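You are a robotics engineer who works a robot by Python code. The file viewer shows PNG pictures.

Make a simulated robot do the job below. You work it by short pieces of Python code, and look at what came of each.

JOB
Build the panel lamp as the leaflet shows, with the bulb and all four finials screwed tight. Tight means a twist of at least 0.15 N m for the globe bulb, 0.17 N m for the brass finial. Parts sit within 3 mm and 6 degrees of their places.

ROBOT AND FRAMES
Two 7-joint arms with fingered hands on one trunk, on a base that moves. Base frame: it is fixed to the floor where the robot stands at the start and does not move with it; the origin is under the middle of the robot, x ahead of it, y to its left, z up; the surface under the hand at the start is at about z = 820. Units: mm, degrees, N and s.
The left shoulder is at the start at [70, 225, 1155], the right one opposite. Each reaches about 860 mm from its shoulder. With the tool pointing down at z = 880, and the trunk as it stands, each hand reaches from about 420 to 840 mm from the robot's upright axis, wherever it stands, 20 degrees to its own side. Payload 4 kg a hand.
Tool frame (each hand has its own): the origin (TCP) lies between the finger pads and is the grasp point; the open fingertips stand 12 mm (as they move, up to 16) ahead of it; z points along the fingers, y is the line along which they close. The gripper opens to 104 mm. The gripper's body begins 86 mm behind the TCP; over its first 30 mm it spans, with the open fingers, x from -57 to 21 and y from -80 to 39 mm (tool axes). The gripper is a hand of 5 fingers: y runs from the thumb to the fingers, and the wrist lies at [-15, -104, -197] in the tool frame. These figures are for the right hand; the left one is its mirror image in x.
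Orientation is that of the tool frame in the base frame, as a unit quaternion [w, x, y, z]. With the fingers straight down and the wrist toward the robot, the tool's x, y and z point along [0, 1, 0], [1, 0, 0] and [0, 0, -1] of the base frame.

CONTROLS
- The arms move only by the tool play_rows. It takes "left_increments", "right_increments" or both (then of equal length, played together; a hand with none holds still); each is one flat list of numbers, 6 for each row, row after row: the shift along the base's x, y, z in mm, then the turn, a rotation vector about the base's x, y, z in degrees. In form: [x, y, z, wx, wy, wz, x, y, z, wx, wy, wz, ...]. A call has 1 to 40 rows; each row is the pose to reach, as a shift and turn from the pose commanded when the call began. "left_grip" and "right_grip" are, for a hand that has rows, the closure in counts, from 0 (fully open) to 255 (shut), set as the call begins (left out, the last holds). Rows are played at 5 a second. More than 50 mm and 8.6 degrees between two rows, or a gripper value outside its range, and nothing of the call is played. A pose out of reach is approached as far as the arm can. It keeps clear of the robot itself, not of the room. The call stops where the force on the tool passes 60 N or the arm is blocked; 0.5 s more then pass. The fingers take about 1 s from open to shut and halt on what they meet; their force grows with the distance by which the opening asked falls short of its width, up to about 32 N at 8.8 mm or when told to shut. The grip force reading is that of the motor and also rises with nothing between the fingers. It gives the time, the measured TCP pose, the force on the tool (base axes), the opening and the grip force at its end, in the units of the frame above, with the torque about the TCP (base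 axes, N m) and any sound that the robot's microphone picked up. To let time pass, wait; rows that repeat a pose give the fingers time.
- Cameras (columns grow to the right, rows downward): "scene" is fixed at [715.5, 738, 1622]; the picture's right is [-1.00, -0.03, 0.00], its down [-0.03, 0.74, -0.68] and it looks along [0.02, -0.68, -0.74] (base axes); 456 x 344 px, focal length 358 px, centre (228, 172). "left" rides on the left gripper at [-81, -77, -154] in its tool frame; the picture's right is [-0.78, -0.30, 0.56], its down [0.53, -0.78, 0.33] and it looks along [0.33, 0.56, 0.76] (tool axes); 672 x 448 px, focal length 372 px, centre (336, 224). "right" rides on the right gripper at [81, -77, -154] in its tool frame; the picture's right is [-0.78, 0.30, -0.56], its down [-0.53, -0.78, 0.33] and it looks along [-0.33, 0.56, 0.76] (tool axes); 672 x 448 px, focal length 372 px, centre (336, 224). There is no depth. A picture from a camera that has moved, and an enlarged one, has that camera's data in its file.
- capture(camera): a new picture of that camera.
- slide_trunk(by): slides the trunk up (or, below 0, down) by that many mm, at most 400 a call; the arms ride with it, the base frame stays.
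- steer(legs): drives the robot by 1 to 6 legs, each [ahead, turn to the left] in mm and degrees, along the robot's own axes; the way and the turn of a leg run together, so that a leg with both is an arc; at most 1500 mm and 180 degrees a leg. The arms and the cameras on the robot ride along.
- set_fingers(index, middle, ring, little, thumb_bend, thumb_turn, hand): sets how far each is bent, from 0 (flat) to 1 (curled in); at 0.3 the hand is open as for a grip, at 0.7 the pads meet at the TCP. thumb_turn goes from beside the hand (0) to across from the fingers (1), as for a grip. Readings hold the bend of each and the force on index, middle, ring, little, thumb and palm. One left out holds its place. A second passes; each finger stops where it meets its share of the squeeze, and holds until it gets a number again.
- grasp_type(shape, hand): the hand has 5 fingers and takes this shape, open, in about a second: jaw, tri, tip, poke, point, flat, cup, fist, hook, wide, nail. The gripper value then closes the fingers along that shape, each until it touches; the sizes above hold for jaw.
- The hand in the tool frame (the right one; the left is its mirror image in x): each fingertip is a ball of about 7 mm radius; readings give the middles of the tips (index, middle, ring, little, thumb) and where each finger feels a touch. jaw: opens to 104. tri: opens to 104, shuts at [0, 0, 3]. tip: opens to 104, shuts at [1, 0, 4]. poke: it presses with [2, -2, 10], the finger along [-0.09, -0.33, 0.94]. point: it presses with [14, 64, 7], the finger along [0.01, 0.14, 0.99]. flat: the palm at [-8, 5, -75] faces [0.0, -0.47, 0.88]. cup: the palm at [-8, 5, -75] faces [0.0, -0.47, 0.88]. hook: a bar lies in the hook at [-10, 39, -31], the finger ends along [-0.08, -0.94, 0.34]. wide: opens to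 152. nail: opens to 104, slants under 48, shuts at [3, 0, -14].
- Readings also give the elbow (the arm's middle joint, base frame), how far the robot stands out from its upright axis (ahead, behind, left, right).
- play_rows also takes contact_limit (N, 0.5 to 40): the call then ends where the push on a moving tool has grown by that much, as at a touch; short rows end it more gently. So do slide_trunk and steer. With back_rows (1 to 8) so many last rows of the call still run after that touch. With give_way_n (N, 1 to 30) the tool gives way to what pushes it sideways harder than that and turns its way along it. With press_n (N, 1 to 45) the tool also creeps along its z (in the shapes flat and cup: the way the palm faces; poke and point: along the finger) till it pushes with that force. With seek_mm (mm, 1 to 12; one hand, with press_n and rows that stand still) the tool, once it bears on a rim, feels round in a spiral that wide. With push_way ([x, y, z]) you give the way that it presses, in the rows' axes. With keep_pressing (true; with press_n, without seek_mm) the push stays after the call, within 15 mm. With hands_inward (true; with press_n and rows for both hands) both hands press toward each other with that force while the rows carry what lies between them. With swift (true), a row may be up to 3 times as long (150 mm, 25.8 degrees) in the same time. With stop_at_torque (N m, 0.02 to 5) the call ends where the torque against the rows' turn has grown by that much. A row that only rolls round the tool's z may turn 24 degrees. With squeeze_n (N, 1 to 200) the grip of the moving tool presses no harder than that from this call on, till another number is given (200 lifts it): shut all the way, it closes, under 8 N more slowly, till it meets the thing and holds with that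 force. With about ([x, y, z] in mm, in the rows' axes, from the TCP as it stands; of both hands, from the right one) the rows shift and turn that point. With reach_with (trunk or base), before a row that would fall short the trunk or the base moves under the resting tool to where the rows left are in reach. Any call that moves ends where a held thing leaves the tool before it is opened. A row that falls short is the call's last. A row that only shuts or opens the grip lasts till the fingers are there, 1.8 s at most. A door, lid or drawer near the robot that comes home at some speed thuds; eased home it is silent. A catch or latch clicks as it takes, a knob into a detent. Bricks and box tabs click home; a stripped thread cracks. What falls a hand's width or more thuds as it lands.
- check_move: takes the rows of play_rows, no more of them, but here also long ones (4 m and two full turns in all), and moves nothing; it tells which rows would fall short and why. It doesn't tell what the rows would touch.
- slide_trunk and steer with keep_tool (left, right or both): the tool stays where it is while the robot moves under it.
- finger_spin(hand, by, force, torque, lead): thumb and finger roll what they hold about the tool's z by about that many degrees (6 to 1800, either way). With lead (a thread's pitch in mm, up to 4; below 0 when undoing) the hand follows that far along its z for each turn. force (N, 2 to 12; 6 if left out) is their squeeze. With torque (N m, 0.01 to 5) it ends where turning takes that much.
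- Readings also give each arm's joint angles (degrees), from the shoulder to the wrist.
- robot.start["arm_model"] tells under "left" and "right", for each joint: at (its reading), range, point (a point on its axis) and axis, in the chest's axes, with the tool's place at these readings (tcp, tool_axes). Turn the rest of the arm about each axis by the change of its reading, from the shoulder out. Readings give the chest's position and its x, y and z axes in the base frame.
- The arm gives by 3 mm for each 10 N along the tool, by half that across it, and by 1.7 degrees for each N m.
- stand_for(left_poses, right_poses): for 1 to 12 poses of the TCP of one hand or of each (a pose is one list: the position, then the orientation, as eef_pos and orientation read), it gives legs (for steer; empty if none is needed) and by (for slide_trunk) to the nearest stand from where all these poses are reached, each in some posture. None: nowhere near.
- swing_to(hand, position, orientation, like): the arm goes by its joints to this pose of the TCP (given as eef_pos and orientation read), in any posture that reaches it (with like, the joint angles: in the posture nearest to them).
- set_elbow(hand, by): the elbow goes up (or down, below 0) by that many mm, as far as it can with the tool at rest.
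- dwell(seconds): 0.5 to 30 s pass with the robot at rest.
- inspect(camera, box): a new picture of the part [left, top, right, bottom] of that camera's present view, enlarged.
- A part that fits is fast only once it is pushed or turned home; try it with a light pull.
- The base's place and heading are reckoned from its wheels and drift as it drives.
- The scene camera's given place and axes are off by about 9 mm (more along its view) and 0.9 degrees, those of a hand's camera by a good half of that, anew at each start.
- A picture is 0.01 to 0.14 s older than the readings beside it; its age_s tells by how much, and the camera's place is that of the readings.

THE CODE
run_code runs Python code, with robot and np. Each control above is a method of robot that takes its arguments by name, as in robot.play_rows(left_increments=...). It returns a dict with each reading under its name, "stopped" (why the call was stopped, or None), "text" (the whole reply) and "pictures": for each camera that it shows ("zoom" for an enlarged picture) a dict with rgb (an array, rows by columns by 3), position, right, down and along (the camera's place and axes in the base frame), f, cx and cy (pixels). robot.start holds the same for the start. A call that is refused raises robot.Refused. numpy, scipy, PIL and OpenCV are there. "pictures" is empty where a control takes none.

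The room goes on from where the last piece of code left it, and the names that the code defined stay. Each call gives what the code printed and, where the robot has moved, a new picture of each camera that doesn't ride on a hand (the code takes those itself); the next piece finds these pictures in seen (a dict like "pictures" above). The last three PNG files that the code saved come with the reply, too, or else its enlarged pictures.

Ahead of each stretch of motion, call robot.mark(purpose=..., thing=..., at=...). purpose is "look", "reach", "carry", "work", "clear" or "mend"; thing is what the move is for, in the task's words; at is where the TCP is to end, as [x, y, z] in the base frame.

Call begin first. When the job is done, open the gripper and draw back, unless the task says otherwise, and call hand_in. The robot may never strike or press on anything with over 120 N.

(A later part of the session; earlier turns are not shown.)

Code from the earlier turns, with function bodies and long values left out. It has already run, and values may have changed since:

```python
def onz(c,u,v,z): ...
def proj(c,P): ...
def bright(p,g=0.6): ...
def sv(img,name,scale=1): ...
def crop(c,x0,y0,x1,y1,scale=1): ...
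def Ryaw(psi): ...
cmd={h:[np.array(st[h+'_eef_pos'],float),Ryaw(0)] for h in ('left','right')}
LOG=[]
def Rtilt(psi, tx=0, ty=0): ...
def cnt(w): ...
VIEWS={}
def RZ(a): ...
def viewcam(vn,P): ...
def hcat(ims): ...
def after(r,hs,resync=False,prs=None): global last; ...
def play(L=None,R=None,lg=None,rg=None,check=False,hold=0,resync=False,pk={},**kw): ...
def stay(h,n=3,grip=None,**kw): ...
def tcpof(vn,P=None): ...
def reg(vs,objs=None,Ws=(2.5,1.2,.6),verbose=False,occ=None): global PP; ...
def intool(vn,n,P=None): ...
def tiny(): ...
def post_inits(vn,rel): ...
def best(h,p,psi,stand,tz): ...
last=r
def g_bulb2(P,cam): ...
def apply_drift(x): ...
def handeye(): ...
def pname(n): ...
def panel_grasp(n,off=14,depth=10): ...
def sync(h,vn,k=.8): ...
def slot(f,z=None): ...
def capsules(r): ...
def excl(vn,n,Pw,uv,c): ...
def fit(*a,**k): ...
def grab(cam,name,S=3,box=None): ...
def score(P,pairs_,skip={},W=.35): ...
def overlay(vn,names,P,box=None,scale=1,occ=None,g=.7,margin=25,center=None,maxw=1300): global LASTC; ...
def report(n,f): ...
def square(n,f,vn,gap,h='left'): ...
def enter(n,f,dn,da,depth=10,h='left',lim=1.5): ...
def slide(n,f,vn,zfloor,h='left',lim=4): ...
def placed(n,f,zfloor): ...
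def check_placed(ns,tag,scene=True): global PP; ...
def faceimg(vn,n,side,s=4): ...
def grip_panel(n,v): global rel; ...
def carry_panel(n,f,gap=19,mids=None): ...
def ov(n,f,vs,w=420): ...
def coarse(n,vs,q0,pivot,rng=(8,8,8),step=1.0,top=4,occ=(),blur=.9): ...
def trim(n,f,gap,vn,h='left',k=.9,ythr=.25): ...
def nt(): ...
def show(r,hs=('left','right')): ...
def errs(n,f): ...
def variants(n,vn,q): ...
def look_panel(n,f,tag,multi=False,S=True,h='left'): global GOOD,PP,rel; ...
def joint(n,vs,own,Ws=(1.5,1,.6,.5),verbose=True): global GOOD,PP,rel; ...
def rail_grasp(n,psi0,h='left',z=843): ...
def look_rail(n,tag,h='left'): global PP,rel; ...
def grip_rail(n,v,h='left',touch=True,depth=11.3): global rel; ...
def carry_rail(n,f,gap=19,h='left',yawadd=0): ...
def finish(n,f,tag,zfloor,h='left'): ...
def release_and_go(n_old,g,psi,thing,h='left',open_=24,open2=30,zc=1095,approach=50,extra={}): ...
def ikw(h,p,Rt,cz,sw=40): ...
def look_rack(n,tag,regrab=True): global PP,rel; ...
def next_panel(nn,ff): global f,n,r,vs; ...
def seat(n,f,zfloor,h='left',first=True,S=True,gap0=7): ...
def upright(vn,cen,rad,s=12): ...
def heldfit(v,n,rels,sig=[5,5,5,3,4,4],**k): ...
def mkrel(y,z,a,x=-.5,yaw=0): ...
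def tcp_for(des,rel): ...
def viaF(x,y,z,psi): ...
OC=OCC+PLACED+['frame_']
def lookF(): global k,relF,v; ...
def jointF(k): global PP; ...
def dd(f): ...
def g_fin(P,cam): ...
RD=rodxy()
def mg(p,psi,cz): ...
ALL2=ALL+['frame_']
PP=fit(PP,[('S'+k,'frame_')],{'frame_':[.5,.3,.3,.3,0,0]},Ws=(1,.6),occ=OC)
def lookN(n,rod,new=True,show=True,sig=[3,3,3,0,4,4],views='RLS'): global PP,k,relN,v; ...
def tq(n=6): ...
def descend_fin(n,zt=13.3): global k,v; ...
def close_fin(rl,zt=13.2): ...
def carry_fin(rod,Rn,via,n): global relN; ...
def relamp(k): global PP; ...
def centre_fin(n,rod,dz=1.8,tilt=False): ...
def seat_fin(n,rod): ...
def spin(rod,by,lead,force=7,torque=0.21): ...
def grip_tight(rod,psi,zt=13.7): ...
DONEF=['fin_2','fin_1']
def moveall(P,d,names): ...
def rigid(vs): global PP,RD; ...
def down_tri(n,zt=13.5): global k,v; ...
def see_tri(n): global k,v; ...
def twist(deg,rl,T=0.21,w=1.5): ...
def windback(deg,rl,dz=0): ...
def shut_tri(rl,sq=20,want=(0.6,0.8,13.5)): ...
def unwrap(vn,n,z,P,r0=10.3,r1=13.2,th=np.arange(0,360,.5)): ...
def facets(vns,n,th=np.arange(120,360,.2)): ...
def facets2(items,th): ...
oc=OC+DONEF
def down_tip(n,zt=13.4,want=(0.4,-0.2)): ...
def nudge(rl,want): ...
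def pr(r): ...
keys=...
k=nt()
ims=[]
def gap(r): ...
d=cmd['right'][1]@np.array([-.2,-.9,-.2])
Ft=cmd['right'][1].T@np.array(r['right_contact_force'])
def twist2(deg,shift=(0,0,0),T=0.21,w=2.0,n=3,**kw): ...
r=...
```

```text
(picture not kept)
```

```python
print(r['text'])
k=nt(); v='R'+k
grab('right',v); grab('left','L'+k,S=4,box=[336,0,672,300]); grab('scene','S'+k,S=6,box=[228,30,372,180])
sv(overlay('S'+k,['frame_','lamp_'],PP,box=[0,0,864,900],scale=1.2,occ=oc),'a.png')
sv(bright(VIEWS['L'+k],.7),'b.png',scale=.9)
sv(bright(crop(VIEWS[v],500,400,1500,1300),.6),'c.png')
```

```text
t: 890.4
left_eef_pos: [584.0, 242.5, 1171.1]
left_orientation: [0.212, 0.947, 0.237, 0.054]
left_contact_force: [-0.4, -0.2, 0.5]
left_wrist_torque: [0.03, 0.03, 0.04]
left_opening: 23.1
left_grasp_force: 0.0
left_shape: tri
left_bend: [0.6, 0.61, 0.95, 0.96, 0.61, 1.0]
left_finger forces: [0.1, 0.0, 0.0, 0.1, 0.0, 0.1]
left_fingertips: [[-8.3, 19.3, 3.6], [7.9, 18.4, 4.0], [25.3, -6.5, -55.4], [35.7, -7.3, -61.7], [0.2, -20.9, 3.2]]
left_joint angles: [64.4, 110.6, -67.9, 125.3, 149.8, -39.9, -65.2]
left_elbow: [229.4, 523.8, 1341.0]
right_eef_pos: [491.0, -141.4, 1068.9]
right_orientation: [-0.001, 0.235, 0.972, 0.0]
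right_contact_force: [1.6, 6.4, 4.0]
right_wrist_torque: [-0.04, 0.06, -0.05]
right_opening: 5.5
right_grasp_force: 22.4
right_shape: tip
right_bend: [0.76, 1.0, 1.0, 1.0, 0.8, 1.0]
right_finger forces: [9.2, 0.1, 0.0, 0.0, 0.0, 0.0]
right_fingertips: [[5.4, -10.0, -3.8], [-9.2, -2.0, -58.7], [-25.6, -3.2, -65.1], [-36.8, -4.6, -70.8], [-3.5, 11.1, -5.7]]
right_touch: [[3.9, -9.0, -2.8], -, -, -, -]
right_joint angles: [77.4, 53.1, -81.9, 136.0, 76.6, -57.5, 11.2]
right_elbow: [341.1, -530.8, 1244.9]
right joints allow a turn about the tool's z of: [30.0, -200.0]
trunk travel left (down, up): [-786.0, 154.0]
robot x, y, heading: [149.3, -11.8, -9.7]
stands out: [429.0, 270.0, 607.0, 542.0]
chest position: [150.5, -12.7, 1290.1]
chest axes: [[0.9853, -0.171, 0.0001], [0.171, 0.9853, -0.0012], [0.0002, 0.0012, 1.0]]
stopped in row 21 (right hand): the force on the tool changed by as much as was asked; the commanded pose now lies on the row's line, as far along as the tool got
at 890 s; pictures: a.png, b.png, c.png
```

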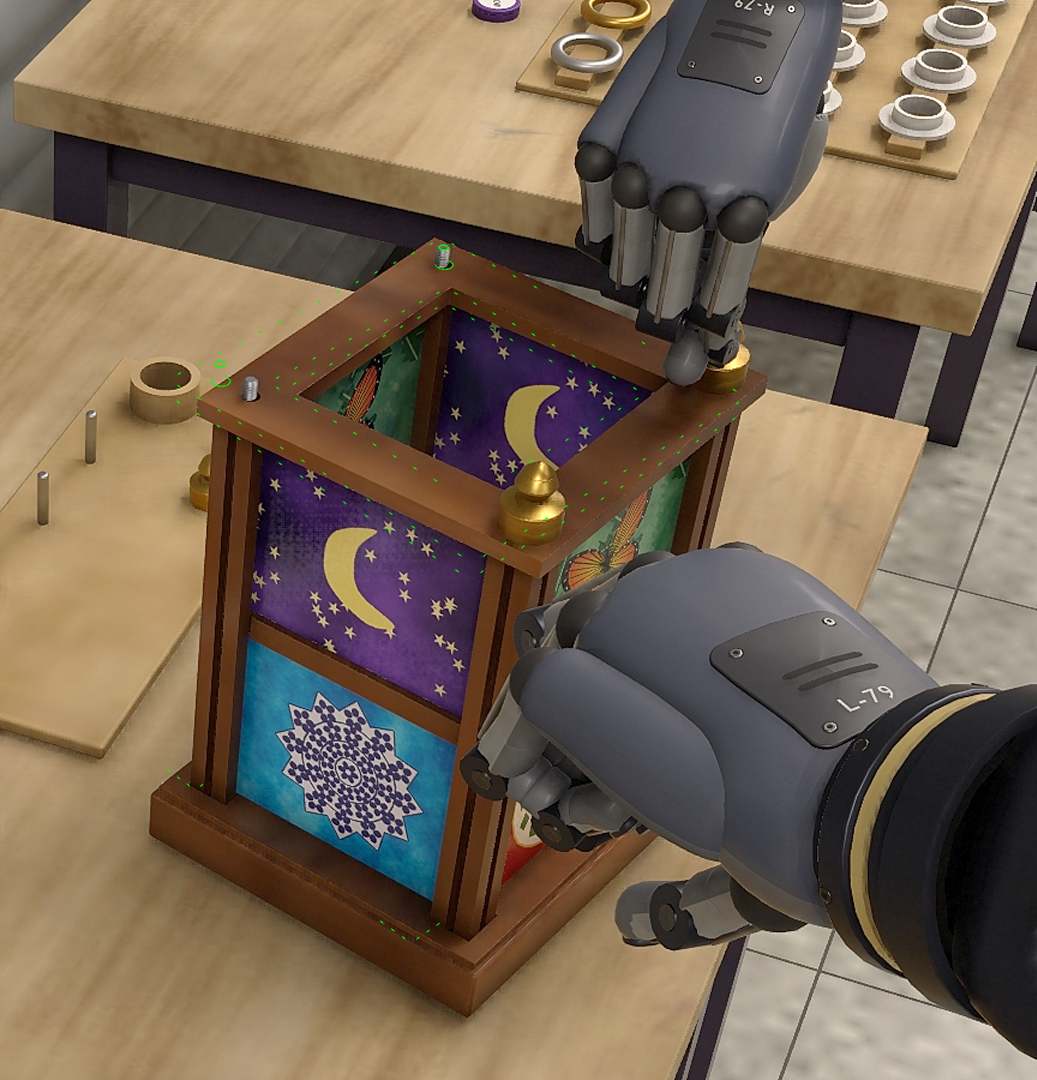

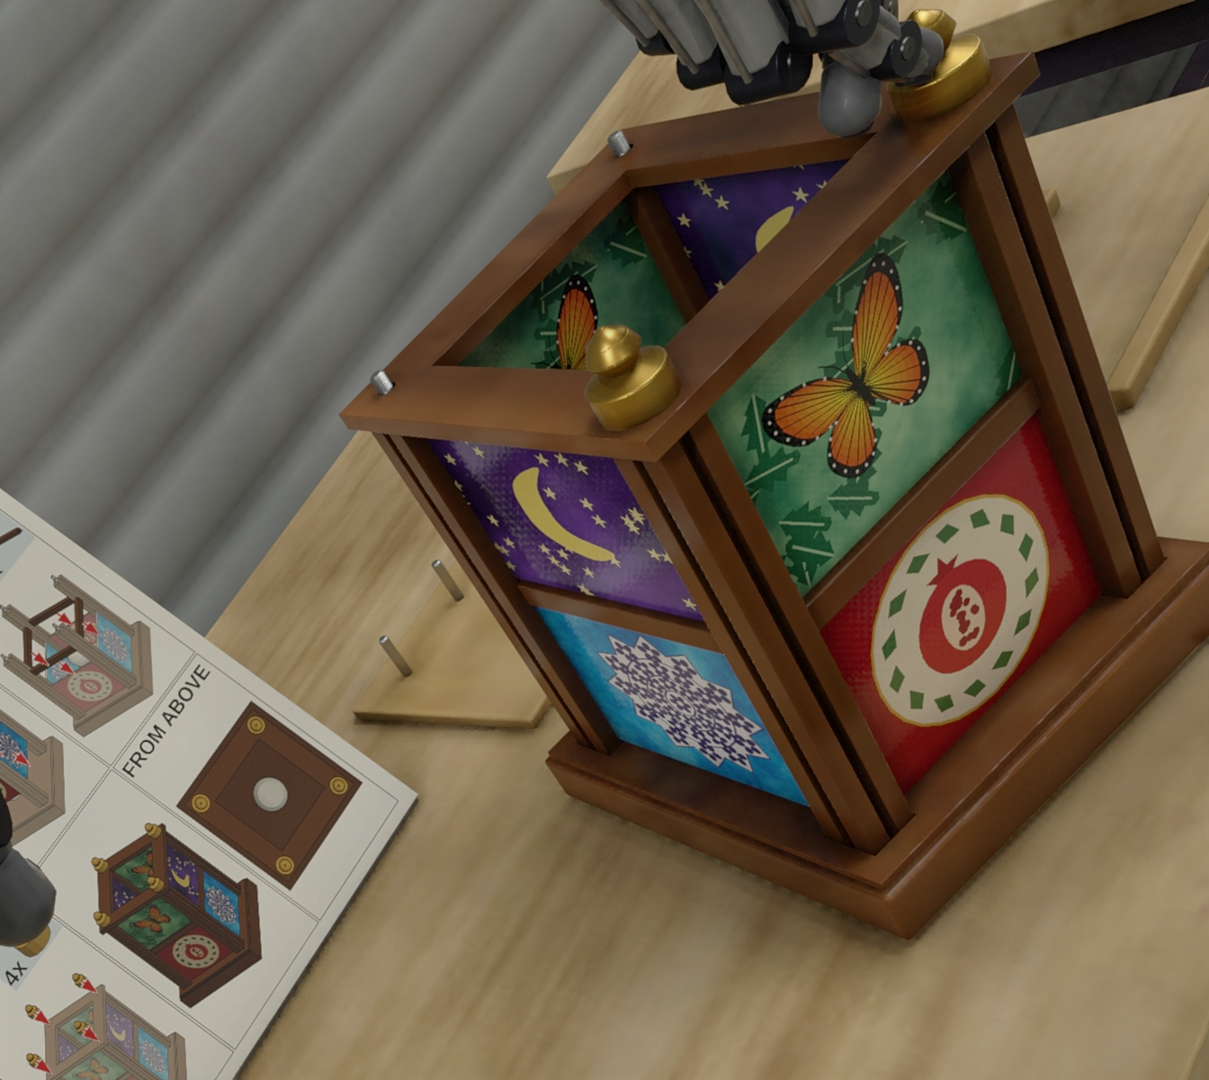

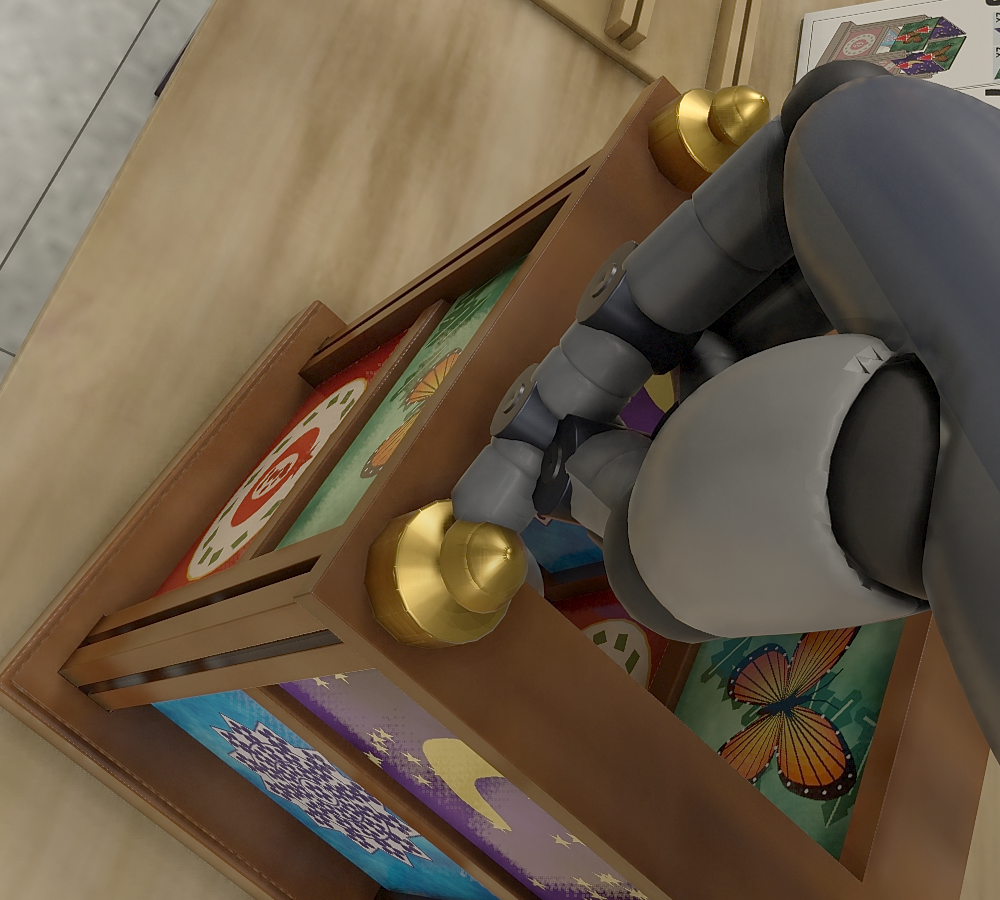

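```python
cs=viewcam('S'+k,PP)
a=np.array(onz(cs,250/1.2,381/1.2,1059.8)); b=np.array(onz(cs,443/1.2,250/1.2,1059.8)); print(a,b,np.linalg.norm(a-b))
ang=np.degrees(np.arctan2(*(a-b)[[1,0]])-np.arctan2(*(RD['far']-RD['right'])[[1,0]])); c0=PP['lamp_'][:3]
d=(a+b)/2-(c0+RZ(ang)@((RD['far']+RD['right'])/2-c0)); print(ang,d)
Pb=dict(PP); PP=moveall(PP,[d[0],d[1],ang],ALL2+DONEF+['bulb_','bulbo_'])
rigid('S'+k)
reg([v,'L'+k],ALL2+DONEF,occ=oc,Ws=(4,2.5,1.2,.6,.5)); print(PP['v_'+v],PP['v_L'+k])
print('finial in tool',intool(v,'fin_1')[0])
sv(overlay('S'+k,ALL2+DONEF,PP,occ=oc),'a.png'); sv(overlay('L'+k,ALL2+DONEF,PP,occ=oc),'b.png')
sv(facets2([('R138','fin_1',Pb),(v,'fin_1',PP)],np.arange(90,330,.2)),'c.png')
```

```text
[ 663.69 -136.72 1059.8 ] [ 581.87 -236.68 1059.8 ] 129.17641371522677
6.772434034417009 [-10.73   1.03  -0.02]
frame_ [-0.35 -1.63  0.33]; lamp_ [-0.52 -1.96  0.23]; post_1 [-0.4  -0.31  0.  ]; post_2 [-0.88 -0.01  0.  ]; post_3 [-0.28 -0.44  0.  ]; post_4 [ 0.77 -0.39  0.  ]; fin_2 [-0.59 -1.63  0.  ]; fin_1 [-0.13 -1.81  0.  ]; 
-> [-0.36 -1.75  0.29]
frame_ [0.04 0.12 0.02]; lamp_ [-0.16 -0.22 -0.05]; post_1 [-0.02 -0.42  0.  ]; post_2 [-0.25  0.66  0.  ]; post_3 [-0.48 -0.22  0.  ]; post_4 [ 0.51 -0.32  0.  ]; fin_2 [0.21 0.17 0.  ]; fin_1 [0.17 0.37 0.  ]; 
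-> [-0.03 -0.01 -0.01]
S141/frame_ 142/149 0.18
  frame_ [ 571.3  -146.93 1044.94   50.81   -0.01    0.05] +- [0.08 0.1  0.08]
[ 571.84 -147.23  850.93   50.98    0.01    0.06] {'far': array([ 663.55, -137.67, 1059.78]), 'left': array([ 562.46,  -55.74, 1059.89]), 'near': array([ 480.53, -156.83, 1059.96]), 'right': array([ 581.62, -238.76, 1059.85])}
[-0.17 -0.14 -0.65  0.07 -0.02 -0.05] [-0.85 -0.62 -0.25  0.04  0.05  0.  ]
finial in tool [  2.16 -19.01  16.38]
at 890 s; pictures: a.png, b.png, c.png
```

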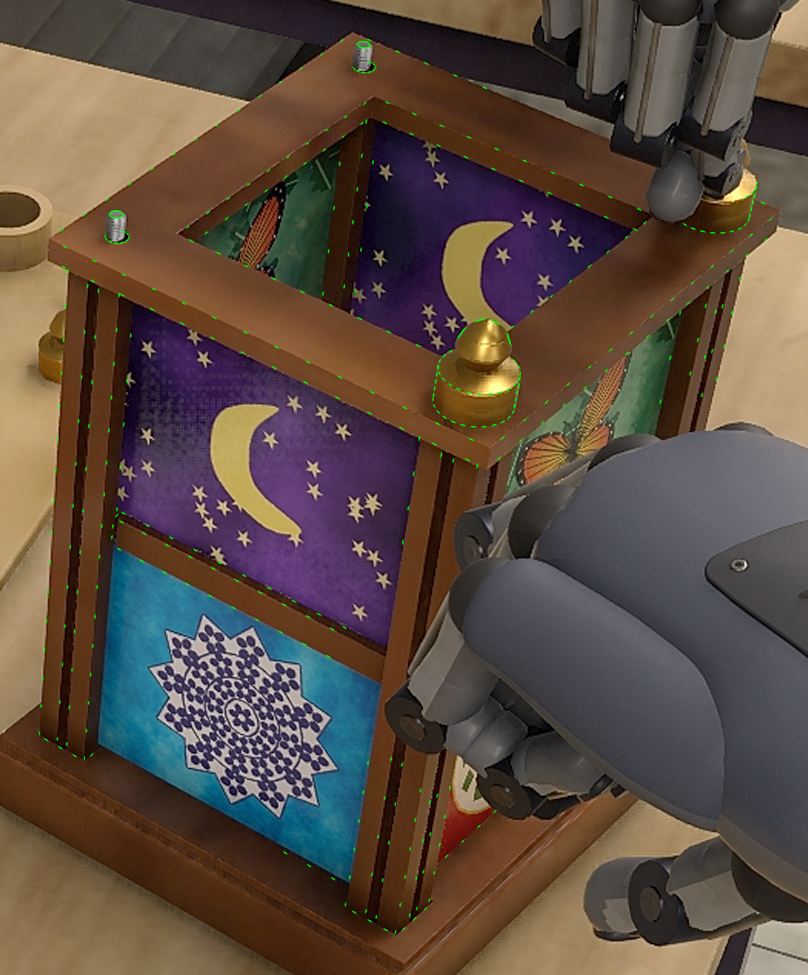

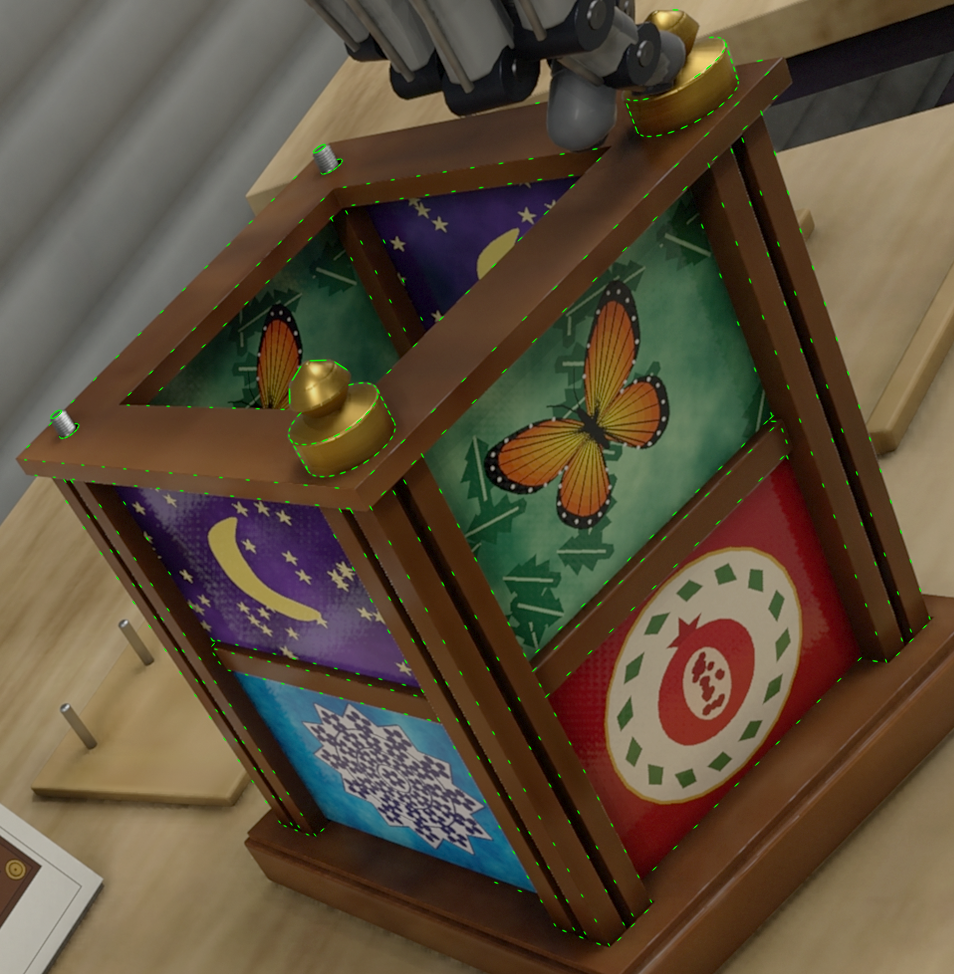

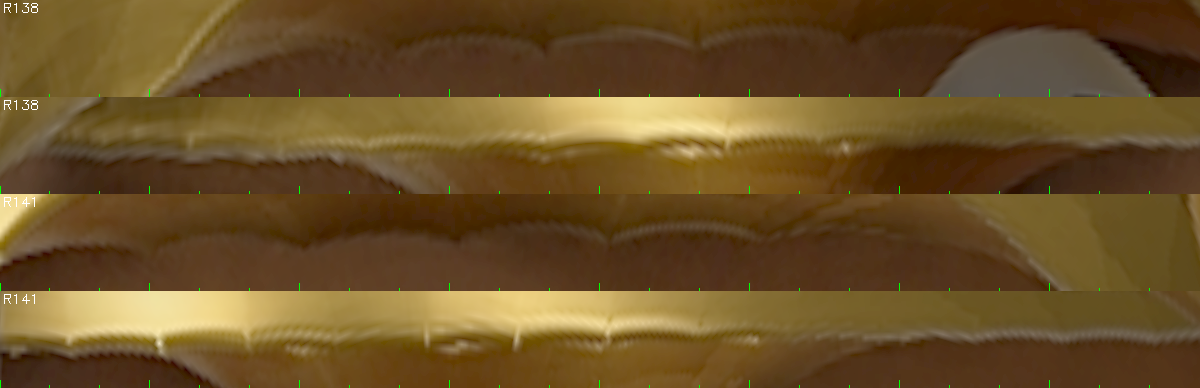

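```python
robot.mark(purpose='mend',thing='brass finial',at=[480.5,-156.8,1108])
p0,R0=cmd['right']; print(p0)
r=play(R=[(p0+R0@[0,9,0]+[0,0,5],None,5),(p0+R0@[0,9,0]+[0,0,42],None,12)],pk=dict(ease=1.2))
r=play(R=[([RD['near'][0],RD['near'][1],1108],97,10)],rg=cnt(33),squeeze_n=8,hold=2)
print(r['right_fingertips'])
k=nt(); v='R'+k
grab('right',v); grab('left','L'+k,S=4,box=[336,0,672,300]); grab('scene','S'+k,S=6,box=[228,30,372,180])
Pb=dict(PP); rigid('S'+k)
reg([v,'L'+k],ALL2+DONEF,occ=oc,Ws=(4,2.5,1.2,.6,.5))
sv(overlay(v,ALL2+DONEF,PP,box=[0,0,2016,1344],scale=.65,occ=oc),'a.png')
```

```text
[ 489.6  -143.35 1067.72]
right: [ 492.7 -136.8 1108.1] yaw 63.0 F [0.4, -0.2, -0.3] T [0.0, 0.01, -0.01] open 0.0 ff [0.1, 0.0, 0.0, 0.0, 0.0, 0.0] elbow [356.2, -526.7, 1265.6]
right: [ 481.3 -156.3 1105. ] yaw 97.1 F [-0.5, 0.1, 0.1] T [-0.02, 0.0, 0.01] open 30.8 ff [0.1, 0.1, 0.0, 0.0, 0.0, 0.0] elbow [357.7, -525.5, 1255.9]
[[-0.5, 23.0, 3.7], [-8.9, -4.1, -47.6], [-24.8, -6.4, -56.7], [-36.0, -7.9, -62.5], [-0.3, -23.7, 2.2]]
frame_ [-0.04 -0.11 -0.04]; lamp_ [-0.03 -0.23 -0.  ]; post_1 [ 0.16 -0.86  0.  ]; post_2 [-0.2   0.88  0.  ]; post_3 [-0.42 -0.16  0.  ]; post_4 [ 0.6  -0.26  0.  ]; fin_2 [0.21 0.11 0.  ]; fin_1 [0.22 0.53 0.  ]; 
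-> [ 0.01 -0.1  -0.02]
frame_ [-0.04 -0.01 -0.02]; lamp_ [-0.02 -0.15  0.03]; post_1 [ 0.15 -0.86  0.  ]; post_2 [-0.27  0.81  0.  ]; post_3 [-0.44 -0.16  0.  ]; post_4 [ 0.6  -0.23  0.  ]; fin_2 [0.16 0.19 0.  ]; fin_1 [0.23 0.58 0.  ]; 
-> [ 0.   -0.01  0.01]
S142/frame_ 145/155 0.15
  frame_ [ 571.27 -147.04 1044.94   50.78   -0.01    0.05] +- [0.08 0.09 0.08]
[ 571.84 -147.34  850.93   50.97    0.01    0.06] {'far': array([ 663.56, -137.8 , 1059.78]), 'left': array([ 562.49,  -55.85, 1059.89]), 'near': array([ 480.54, -156.93, 1059.96]), 'right': array([ 581.61, -238.88, 1059.85])}
at 894 s; pictures: scene, a.png
```

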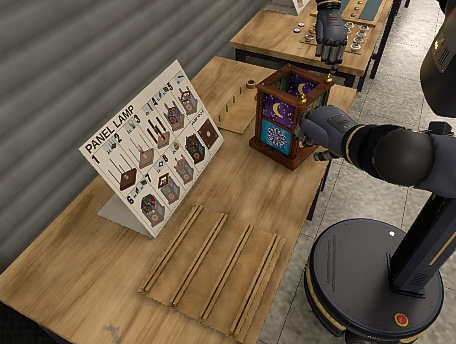

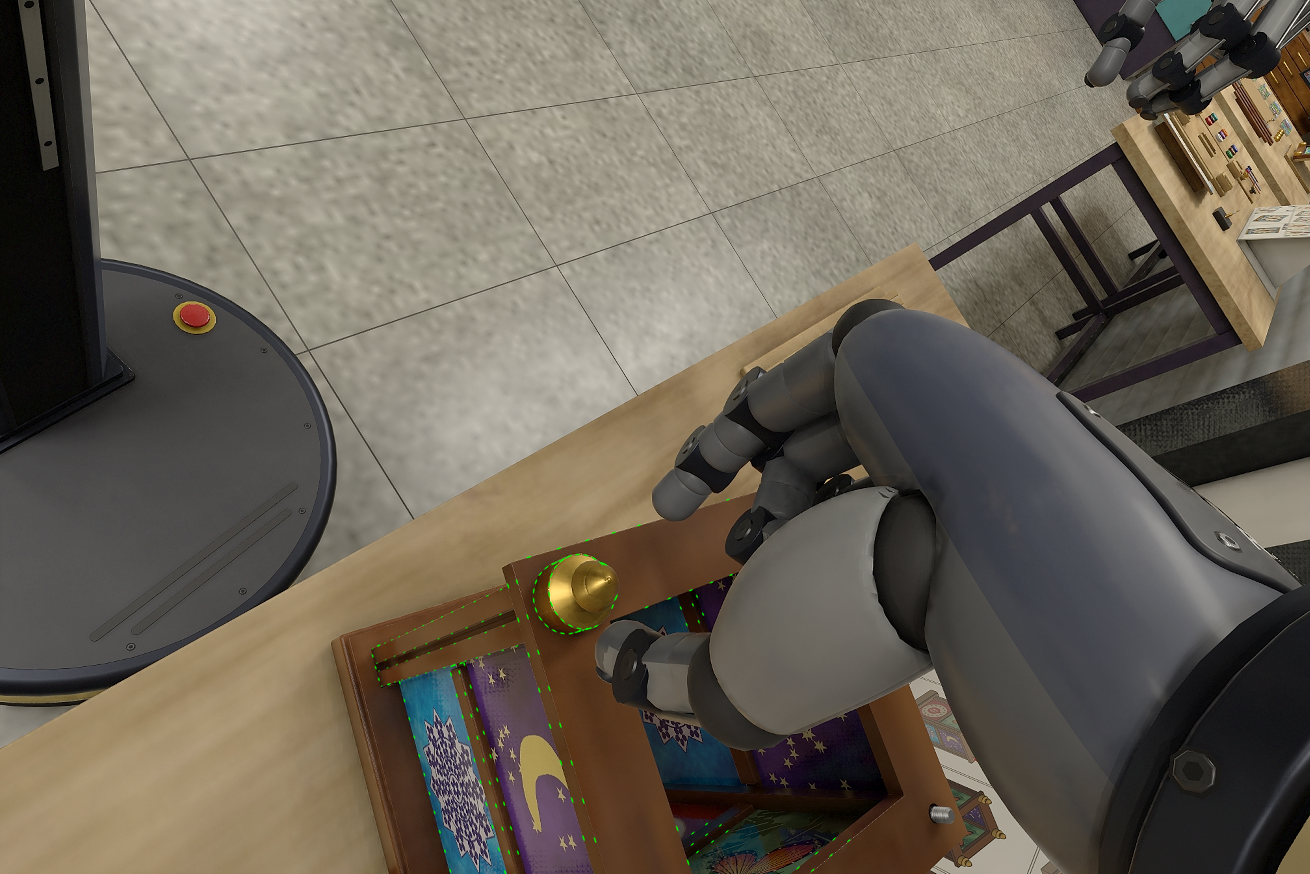

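```python
r=robot.grasp_type(shape='tri',hand='right'); after(r,['right'])
def down_tri(n,psi,zt=13.2):
    p,Rm=tcpof(v); t=PP[n][:3]; Rn=Ryaw(psi)
    want=t-Rn@[0.2,1.0,0]+[0,0,zt]
    tg=cmd['right'][0]+(want-p)
    WP=[(tg+[0,0,22],Rn,5),(tg,None,5)]
    if not play(R=WP+[(tg,psi-62)],check=True): return
    r=play(R=WP,rg=cnt(33),hold=2,contact_limit=3,squeeze_n=14)
    return see_tri(n)
robot.mark(purpose='reach',thing='brass finial',at=[480.5,-156.9,1065.5])
rl=down_tri('fin_1',122)
print(last["right joints allow a turn about the tool's z of"] if "right joints allow a turn about the tool's z of" in last else '', last['right_joint angles'])
```

```text
right: [ 481.5 -156.3 1105.1] yaw 97.1 F [0.4, 0.5, 0.2] T [0.01, -0.01, 0.03] open 96.1 ff [0.0, 0.0, 0.0, 0.0, 0.1, 0.0] elbow [354.9, -528.1, 1254.3]
19 rows: ['every row is in reach']
right: [ 481.9 -157.8 1065.5] yaw 122.2 F [-0.4, -0.5, -0.1] T [0.0, 0.02, 0.02] open 31.0 ff [0.1, 0.0, 0.0, 0.0, 0.0, 0.1] elbow [384.2, -498.6, 1227.2]
in tool [ 0.45  1.84 13.23] [ 0.46  1.8  13.2 ] None None [[7.8, 23.6, 4.0], [-8.8, 23.0, 3.9], [-0.4, -23.7, 3.3]]
[80.0, -150.0] [73.2, 43.4, -76.0, 116.6, 112.5, -79.4, -61.8]
at 898 s; pictures: scene, a.png
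```

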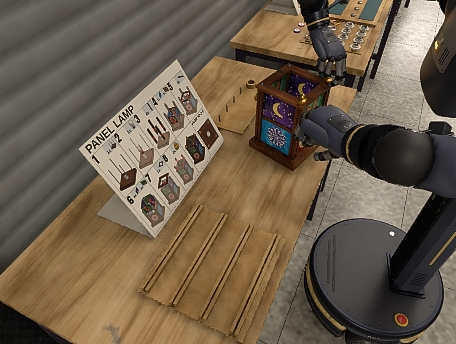

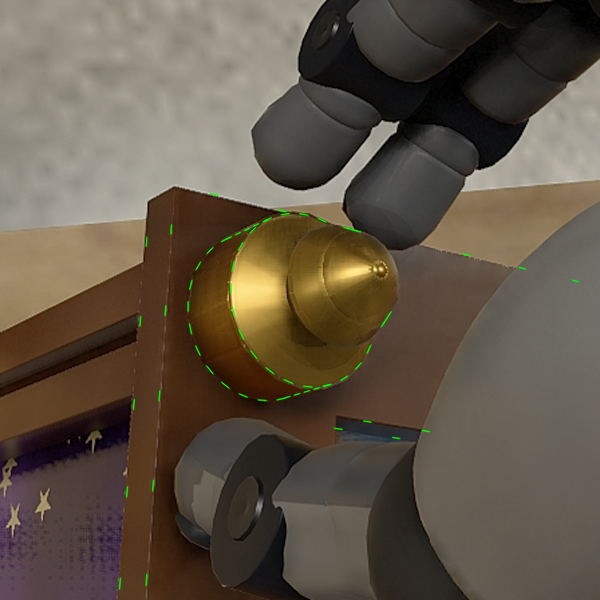

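```python
def pr3(r): print('  tips',[r['right_fingertips'][i] for i in (0,1,4)],'touch',r.get('right_touch') and [r['right_touch'][i] for i in (0,1,4)],'mean F',r.get('right_mean force'),'grip',r['right_grasp_force'])
def brisk(deg,rl,T=0.19,w=6.0,sq=14,ask=8,n=2,release=True):
    r=stay('right',1,grip=cnt(ask),squeeze_n=sq); pr3(r)
    p0,R0=cmd['right']; ax=p0+R0@[rl[0],rl[1],0]; WP=[]
    for a in np.linspace(0,deg,4)[1:]:
        Rz=RZ(-a); WP.append((ax+Rz@(p0-ax),Rz@R0))
    r=play(R=WP,pk=dict(w=w,ease=.8),stop_at_torque=T); print(r['stopped']); pr3(r); TT=[r['right_wrist_torque'][2]]
    for i in range(n):
        if np.linalg.norm(last['right_contact_force'][:2])>5.5: break
        x=robot.dwell(seconds=.5); after(x,['right']); pr3(x); TT.append(x['right_wrist_torque'][2])
    print('twist',TT,np.mean(TT).round(3))
    if release: stay('right',2,grip=cnt(33))
    return r,TT
robot.mark(purpose='work',thing='brass finial',at=[480.5,-156.9,1065.5])
v0=v
r,TT=brisk(56,rl)
rl=see_tri('fin_1')
sv(facets2([(v0,'fin_1',PP),(v,'fin_1',PP)],np.arange(90,330,.2)),'b.png')
```

```text
right: [ 482.3 -157.9 1065.1] yaw 122.2 F [0.2, 0.3, 0.1] T [0.0, -0.01, 0.0] open 16.3 ff [4.3, 4.6, 0.0, 0.0, 7.9, 0.0] elbow [383.5, -497.3, 1222.4]
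  tips [[8.8, 15.4, 4.1], [-8.8, 14.6, 4.7], [0.3, -15.3, 2.5]] touch [[6.5, 12.5, 2.0], [-7.2, 10.9, 3.4], [1.5, -10.1, 2.0]] mean F [0.43, 0.38, -0.01] grip 10.2
right: [ 474.5 -157.1 1066.4] yaw 66.3 F [-6.0, 0.7, 0.4] T [0.0, 0.02, 0.04] open 15.3 ff [2.6, 10.4, 0.0, 0.1, 11.9, 0.0] elbow [318.5, -543.8, 1242.2]
None
  tips [[7.5, 9.1, 1.1], [-9.0, 16.1, 3.8], [2.1, -13.4, 1.6]] touch [[3.1, 8.1, 1.9], [-8.5, 13.1, 2.6], [-0.4, -8.3, 1.7]] mean F None grip 14.1
twist [0.04] 0.04
right: [ 476.6 -157.9 1066.5] yaw 66.6 F [0.7, -0.3, 0.6] T [-0.01, -0.03, 0.01] open 34.0 ff [0.0, 0.0, 0.1, 0.0, 0.1, 0.0] elbow [324.9, -542.0, 1242.1]
in tool [-3.22  2.28 12.67] [-3.2   2.11 12.58] None None [[7.6, 24.4, 4.2], [-9.0, 24.7, 3.7], [-0.3, -23.2, 2.7]]
at 906 s; pictures: scene, a.png, b.png
```

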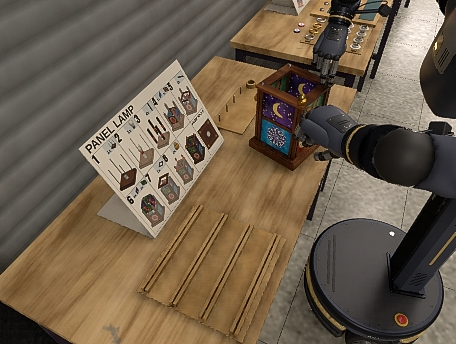

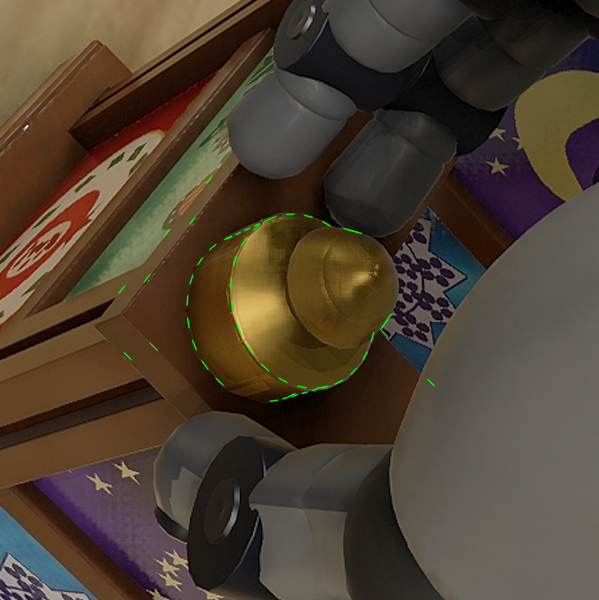

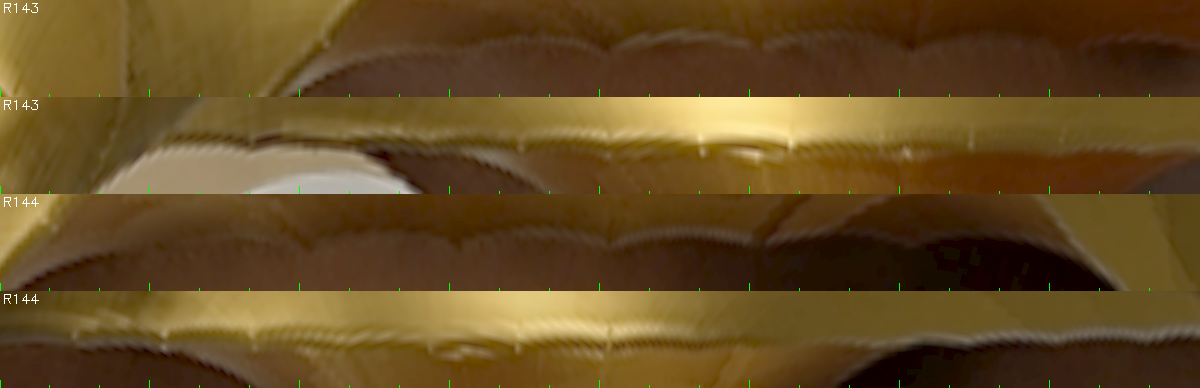

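```python
print([(l['t'],l['right_eef_pos']) for l in LOG[-6:]])
k=nt(); grab('scene','S'+k,S=6,box=[228,30,372,180]); grab('left','L'+k,S=4,box=[336,0,672,300]); rigid('S'+k)
print(robot.start['text'][:3000])
print([k_ for k_ in robot.start if k_ not in last])
tiny()
```

```text
[(894.3, [481.3, -156.3, 1105.0]), (895.2, [481.5, -156.3, 1105.1]), (897.9, [481.9, -157.8, 1065.5]), (899.8, [482.3, -157.9, 1065.1]), (903.5, [474.5, -157.1, 1066.4]), (906.3, [476.6, -157.9, 1066.5])]
frame_ [ 0.01  0.4  -0.17]; lamp_ [-0.12  0.25 -0.25]; post_1 [ 0.24 -0.89  0.  ]; post_2 [0.02 0.62 0.  ]; post_3 [-0.61  0.07  0.  ]; post_4 [ 0.14 -0.35  0.  ]; fin_2 [0.45 0.6  0.  ]; fin_1 [0. 0. 0.]; 
-> [-0.04  0.3  -0.16]
frame_ [ 0.05  0.11 -0.01]; lamp_ [-0.09 -0.05 -0.09]; post_1 [ 0.23 -0.78  0.  ]; post_2 [-0.17  0.55  0.  ]; post_3 [-0.46 -0.11  0.  ]; post_4 [ 0.43 -0.39  0.  ]; fin_2 [0.21 0.27 0.  ]; fin_1 [0. 0. 0.]; 
-> [-0.    0.04 -0.02]
S145/frame_ 139/150 0.17
  frame_ [ 571.28 -146.63 1044.94   50.61   -0.01    0.05] +- [0.08 0.1  0.08]
[ 571.8  -147.    850.93   50.78    0.01    0.06] {'far': array([ 663.55, -137.75, 1059.78]), 'left': array([ 562.74,  -55.48, 1059.89]), 'near': array([ 480.47, -156.29, 1059.96]), 'right': array([ 581.28, -238.57, 1059.85])}
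t: 0.0
left_eef_pos: [605.9, 163.6, 1126.2]
left_orientation: [0.0, 0.707, 0.707, 0.0]
left_contact_force: [0.1, 0.0, -0.2]
left_wrist_torque: [-0.03, 0.01, -0.02]
left_opening: 103.9
left_grasp_force: 0.1
left_shape: jaw
left_bend: [0.3, 0.3, 0.3, 0.3, 0.3, 0.97]
left_finger forces: [0.1, 0.0, 0.1, 0.0, 0.1, 0.0]
left_fingertips: [[-6.1, 57.6, 3.1], [11.1, 59.5, 4.8], [27.3, 59.5, 0.2], [43.1, 57.0, -19.1], [-0.5, -58.6, 2.0]]
left_joint angles: [73.3, 19.8, -30.4, 94.0, 36.2, -115.2, 33.5]
left_elbow: [377.5, 324.2, 1081.0]
right_eef_pos: [520.2, -303.2, 1073.7]
right_orientation: [0.001, 0.707, 0.707, 0.0]
right_contact_force: [0.4, -0.8, -0.2]
right_wrist_torque: [0.01, -0.01, -0.03]
right_opening: 103.5
right_grasp_force: 0.1
right_shape: jaw
right_bend: [0.3, 0.3, 0.3, 0.3, 0.3, 0.97]
right_finger forces: [0.0, 0.1, 0.1, 0.0, 0.0, 0.0]
right_fingertips: [[5.8, 57.9, 3.4], [-11.3, 58.8, 4.2], [-28.1, 59.3, 0.8], [-43.6, 57.5, -18.9], [0.3, -58.8, 1.8]]
right_joint angles: [52.8, 42.4, -13.1, 115.5, 49.6, -114.4, 29.0]
right_elbow: [279.1, -442.6, 1021.3]
trunk travel left (down, up): [-650.0, 290.0]
robot x, y, heading: [-0.8, 5.1, 0.0]
stands out: [683.0, 270.0, 402.0, 524.0]
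chest position: [0.6, -0.4, 1155.6]
chest axes: [[1.0, 0.0, -0.0002], [0.0, 1.0, 0.0001], [0.0002, -0.0001, 1.0]]
['arm_model']
at 906 s; pictures: a.png
```

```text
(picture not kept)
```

```python
robot.mark(purpose='mend',thing='brass finial',at=[480.5,-156.3,1052])
p,Rm=tcpof(v); off=cmd['right'][0]-p; q=RD['near']
r=play(R=[(cmd['right'][0]+[0,0,14],None,8),(np.array([q[0],q[1],1099]),110,8)],pk=dict(ease=1.5))
r=robot.grasp_type(shape='nail',hand='right'); after(r,['right'])
Rn=Ryaw(110)
r=play(R=[(np.array([q[0],q[1],1078])-Rn@[2,0,0],None,4)],rg=cnt(34),hold=3,squeeze_n=14)
print(r['right_fingertips'],r['right_bend'])
k=nt(); v='R'+k
grab('right',v); grab('left','L'+k,S=4,box=[336,0,672,300]); grab('scene','S'+k,S=6,box=[228,30,372,180])
reg([v,'L'+k],ALL2+DONEF,occ=oc,Ws=(4,2.5,1.2,.6,.5)); print(intool(v,'fin_1')[0])
p,Rm=tcpof(v); c0=p+Rm@[2,0,-8]
ims=[overlay(x+k,['fin_1'],PP,center=(c0,42),maxw=640,occ=oc,g=.55) for x in 'RS']
sv(hcat(ims),'a.png')
cl=viewcam('L'+k,PP); uv=proj(cl,c0); u0=uv[0]/4+336; v0=uv[1]/4; print(u0,v0)
grab('left','Lq',S=8,box=[int(u0-55),0,int(u0+55),90]); PP['v_Lq']=PP['v_L'+k].copy(); sv(bright(VIEWS['Lq'],.55),'b.png')
```

```text
right: [ 481.5 -156.5 1097.9] yaw 110.1 F [0.0, -0.5, -0.2] T [0.05, 0.02, 0.0] open 34.0 ff [0.1, 0.0, 0.0, 0.0, 0.1, 0.0] elbow [371.7, -514.2, 1244.0]
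right: [ 481.4 -156.4 1097.6] yaw 110.1 F [0.3, -0.4, -0.6] T [0.01, -0.02, 0.03] open 96.7 ff [0.0, 0.0, 0.0, 0.1, 0.0, 0.1] elbow [372.6, -511.7, 1240.3]
right: [ 481.3 -155.7 1078.4] yaw 110.1 F [0.0, 0.5, 0.4] T [0.0, 0.0, -0.02] open 33.2 ff [0.0, 0.1, 0.0, 0.0, 0.0, 0.1] elbow [374.2, -509.9, 1233.6]
[[1.6, 24.0, -12.7], [-8.5, -3.6, -46.7], [-25.1, -7.4, -54.8], [-36.3, -8.2, -60.1], [2.5, -25.4, -15.3]] [0.68, 0.93, 0.95, 0.96, 0.5, 1.0]
[ 3.01  0.29 25.01]
587.4748510373947 0.19813855245959644
at 913 s; pictures: scene, a.png, b.png
```

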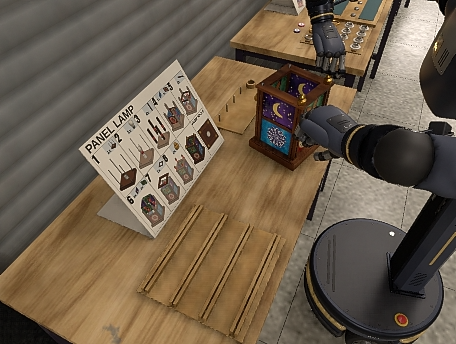

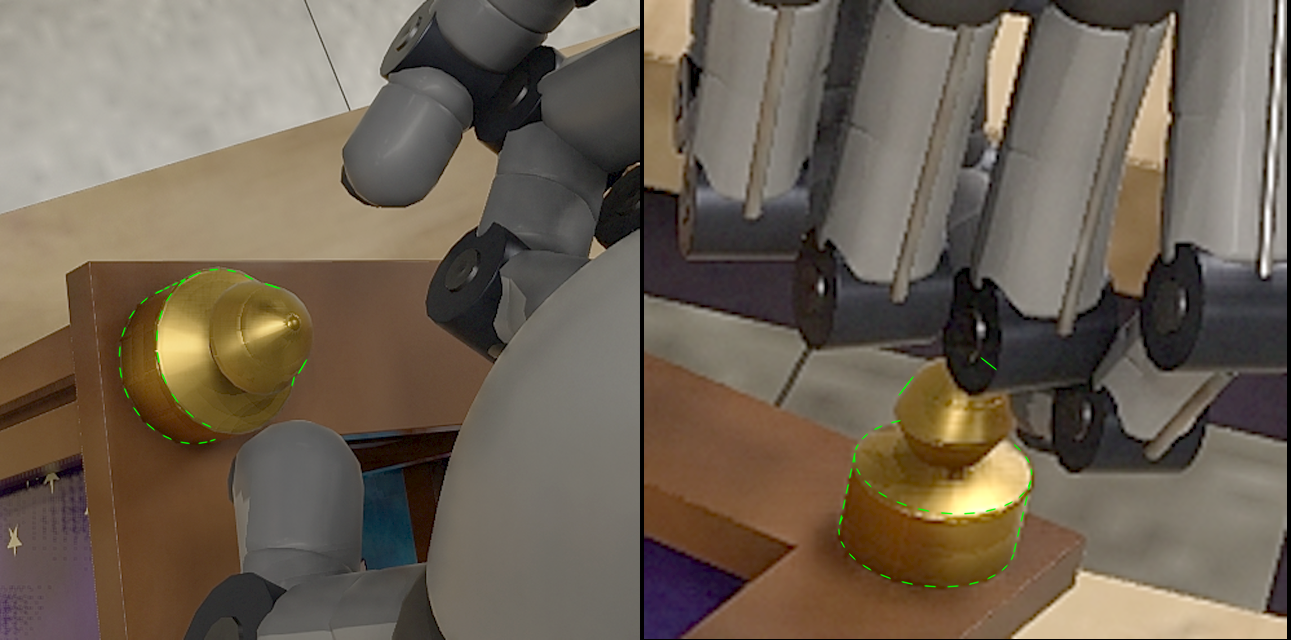

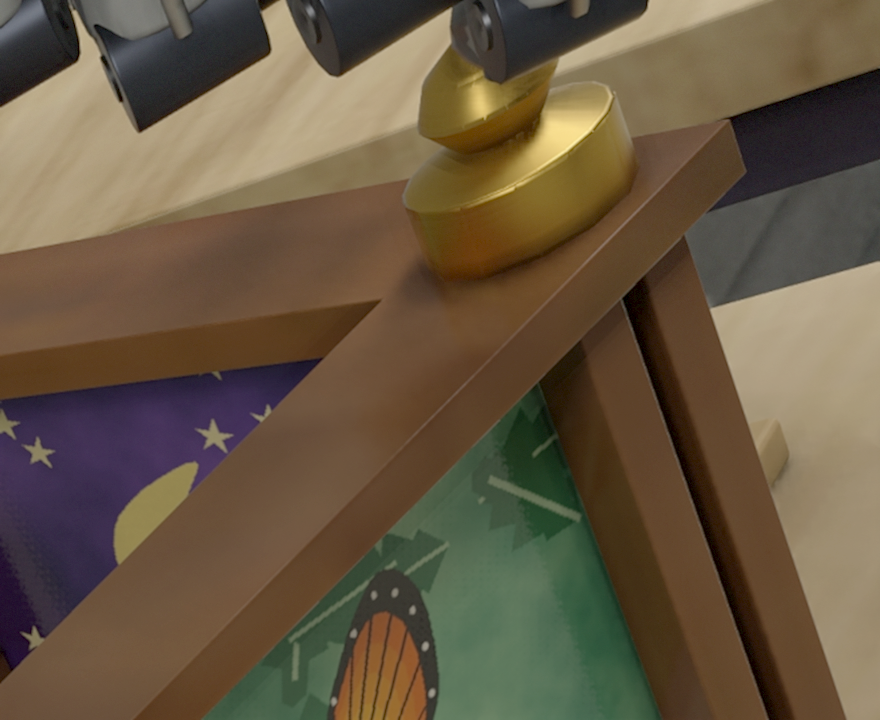

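```python
def down_nail(n,psi,h=12.5,tx=-3.0):
    p,Rm=tcpof(v); t=PP[n][:3]; Rn=Rtilt(psi,tx)
    want=t+[0,0,h]-Rn@[2.2,-0.7,-14]
    tg=cmd['right'][0]+(want-p)
    r=play(R=[(tg,Rn,5)],hold=2,contact_limit=2.5,pk=dict(ease=1.5))
    return see_nail(n)
def see_nail(n):
    global v,k
    k=nt(); v='R'+k; grab('right',v); oc=OC+DONEF
    reg([v],ALL2+DONEF,occ=oc,Ws=(4,2.5,1.2,.6))
    Pq=fit(dict(PP),[(v,n)],{n:[1,1,.2,0,0,0]},Ws=(1.5,.8,.5),occ=oc,verbose=False)
    p,Rm=tcpof(v); tp=np.array(last['right_fingertips']); t=Pq[n][:3]
    rl=Rm.T@(t+[0,0,12.5]-p)
    print('axis at 12.5 mm in tool',rl.round(2),'tips',tp[[0,4]].tolist(),'tip heights',[round((p+Rm@tp[i]-t)[2],1) for i in (0,4)],last['stopped'],last.get('right_touch'))
    sv(overlay(v,[n,'frame_'],Pq,center=(PP[n][:3]+[0,0,10],36),maxw=700,occ=oc,g=.55),'a.png'); return rl
robot.mark(purpose='reach',thing='brass finial',at=[482,-155,1051])
rl=down_nail('fin_1',108)
grab('scene','Sq',S=20,box=[308,56,348,92]); sv(bright(VIEWS['Sq'],.6),'b.png')
```

```text
right: [ 481.7 -154.2 1049.6] yaw 108.3 F [0.9, 1.5, -0.6] T [0.01, -0.02, 0.01] open 33.2 ff [0.0, 0.8, 0.1, 0.2, 0.0, 0.0] elbow [358.8, -515.0, 1216.3]
axis at 12.5 mm in tool [  2.22  -0.36 -15.24] tips [[1.6, 24.0, -12.7], [2.5, -25.4, -15.3]] tip heights [np.float64(11.2), np.float64(11.3)] None [None, [-3.1, 0.6, -27.2], None, None, None]
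at 916 s; pictures: scene, a.png, b.png
```

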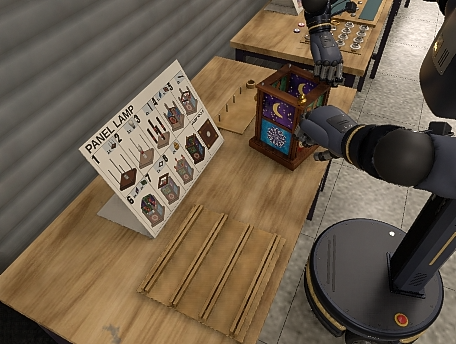

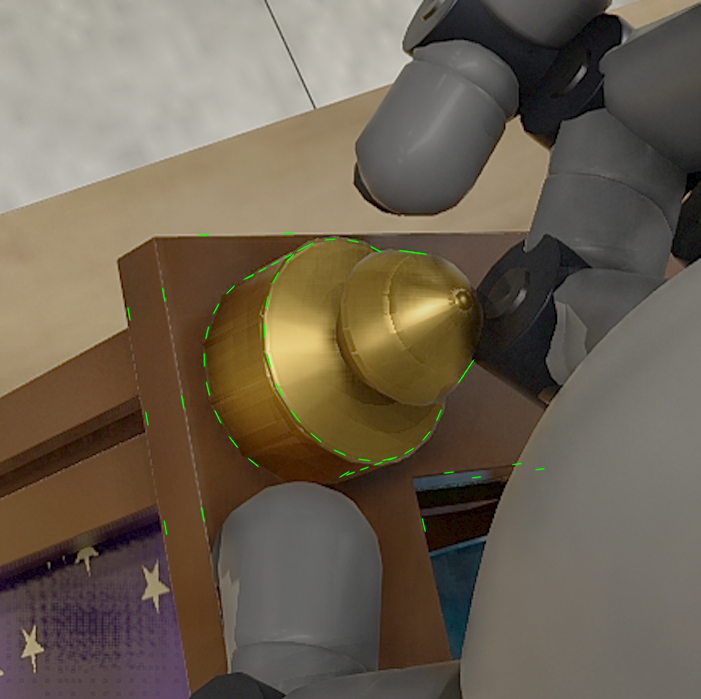

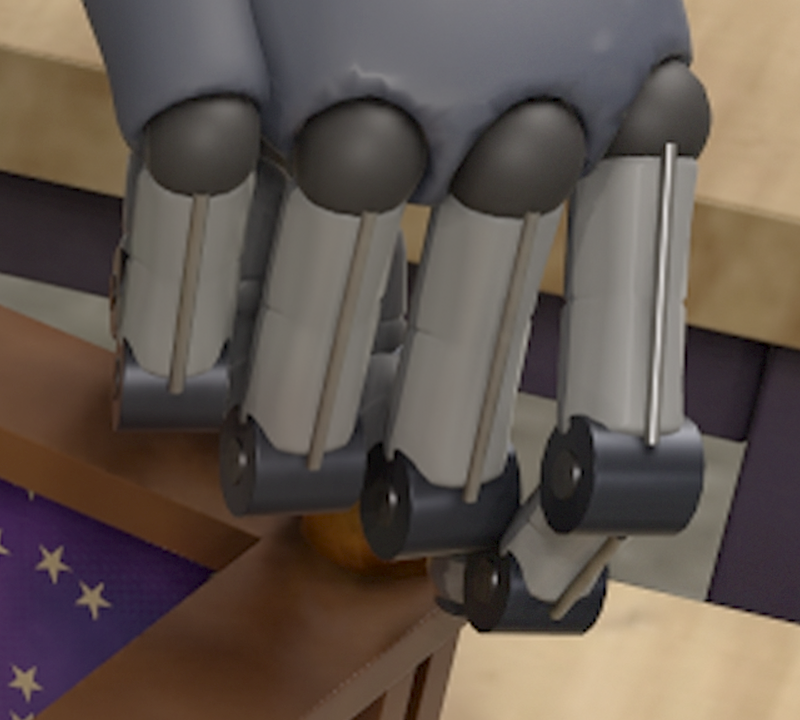

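```python
r=play(R=[(cmd['right'][0]+[0,0,1.2],None,2)],pk=dict(ease=.3),rg=cnt(15),squeeze_n=16,hold=2); pr(r); print(r.get('right_touch'))
rl=see_nail('fin_1')
```

```text
right: [ 480.9 -154.6 1052.4] yaw 108.2 F [1.0, 0.4, 2.3] T [-0.03, -0.05, -0.03] open 21.0 ff [9.7, 0.0, 0.1, 0.0, 10.4, 0.0] elbow [361.1, -517.5, 1217.1]
  tips [[3.2, 15.3, -15.7], [2.2, -18.2, -15.3]] touch [[3.5, 10.2, -11.2], [-0.2, -12.9, -9.8]] mean F [0.59, -0.11, 1.02] grip 16.3
[[3.5, 10.2, -11.2], None, None, None, [-0.2, -12.9, -9.8]]
axis at 12.5 mm in tool [  1.51  -0.82 -13.87] tips [[3.2, 15.3, -15.7], [2.2, -18.2, -15.3]] tip heights [np.float64(15.1), np.float64(13.1)] None [[3.5, 10.2, -11.2], None, None, None, [-0.2, -12.9, -9.8]]
at 917 s; pictures: scene, a.png
```

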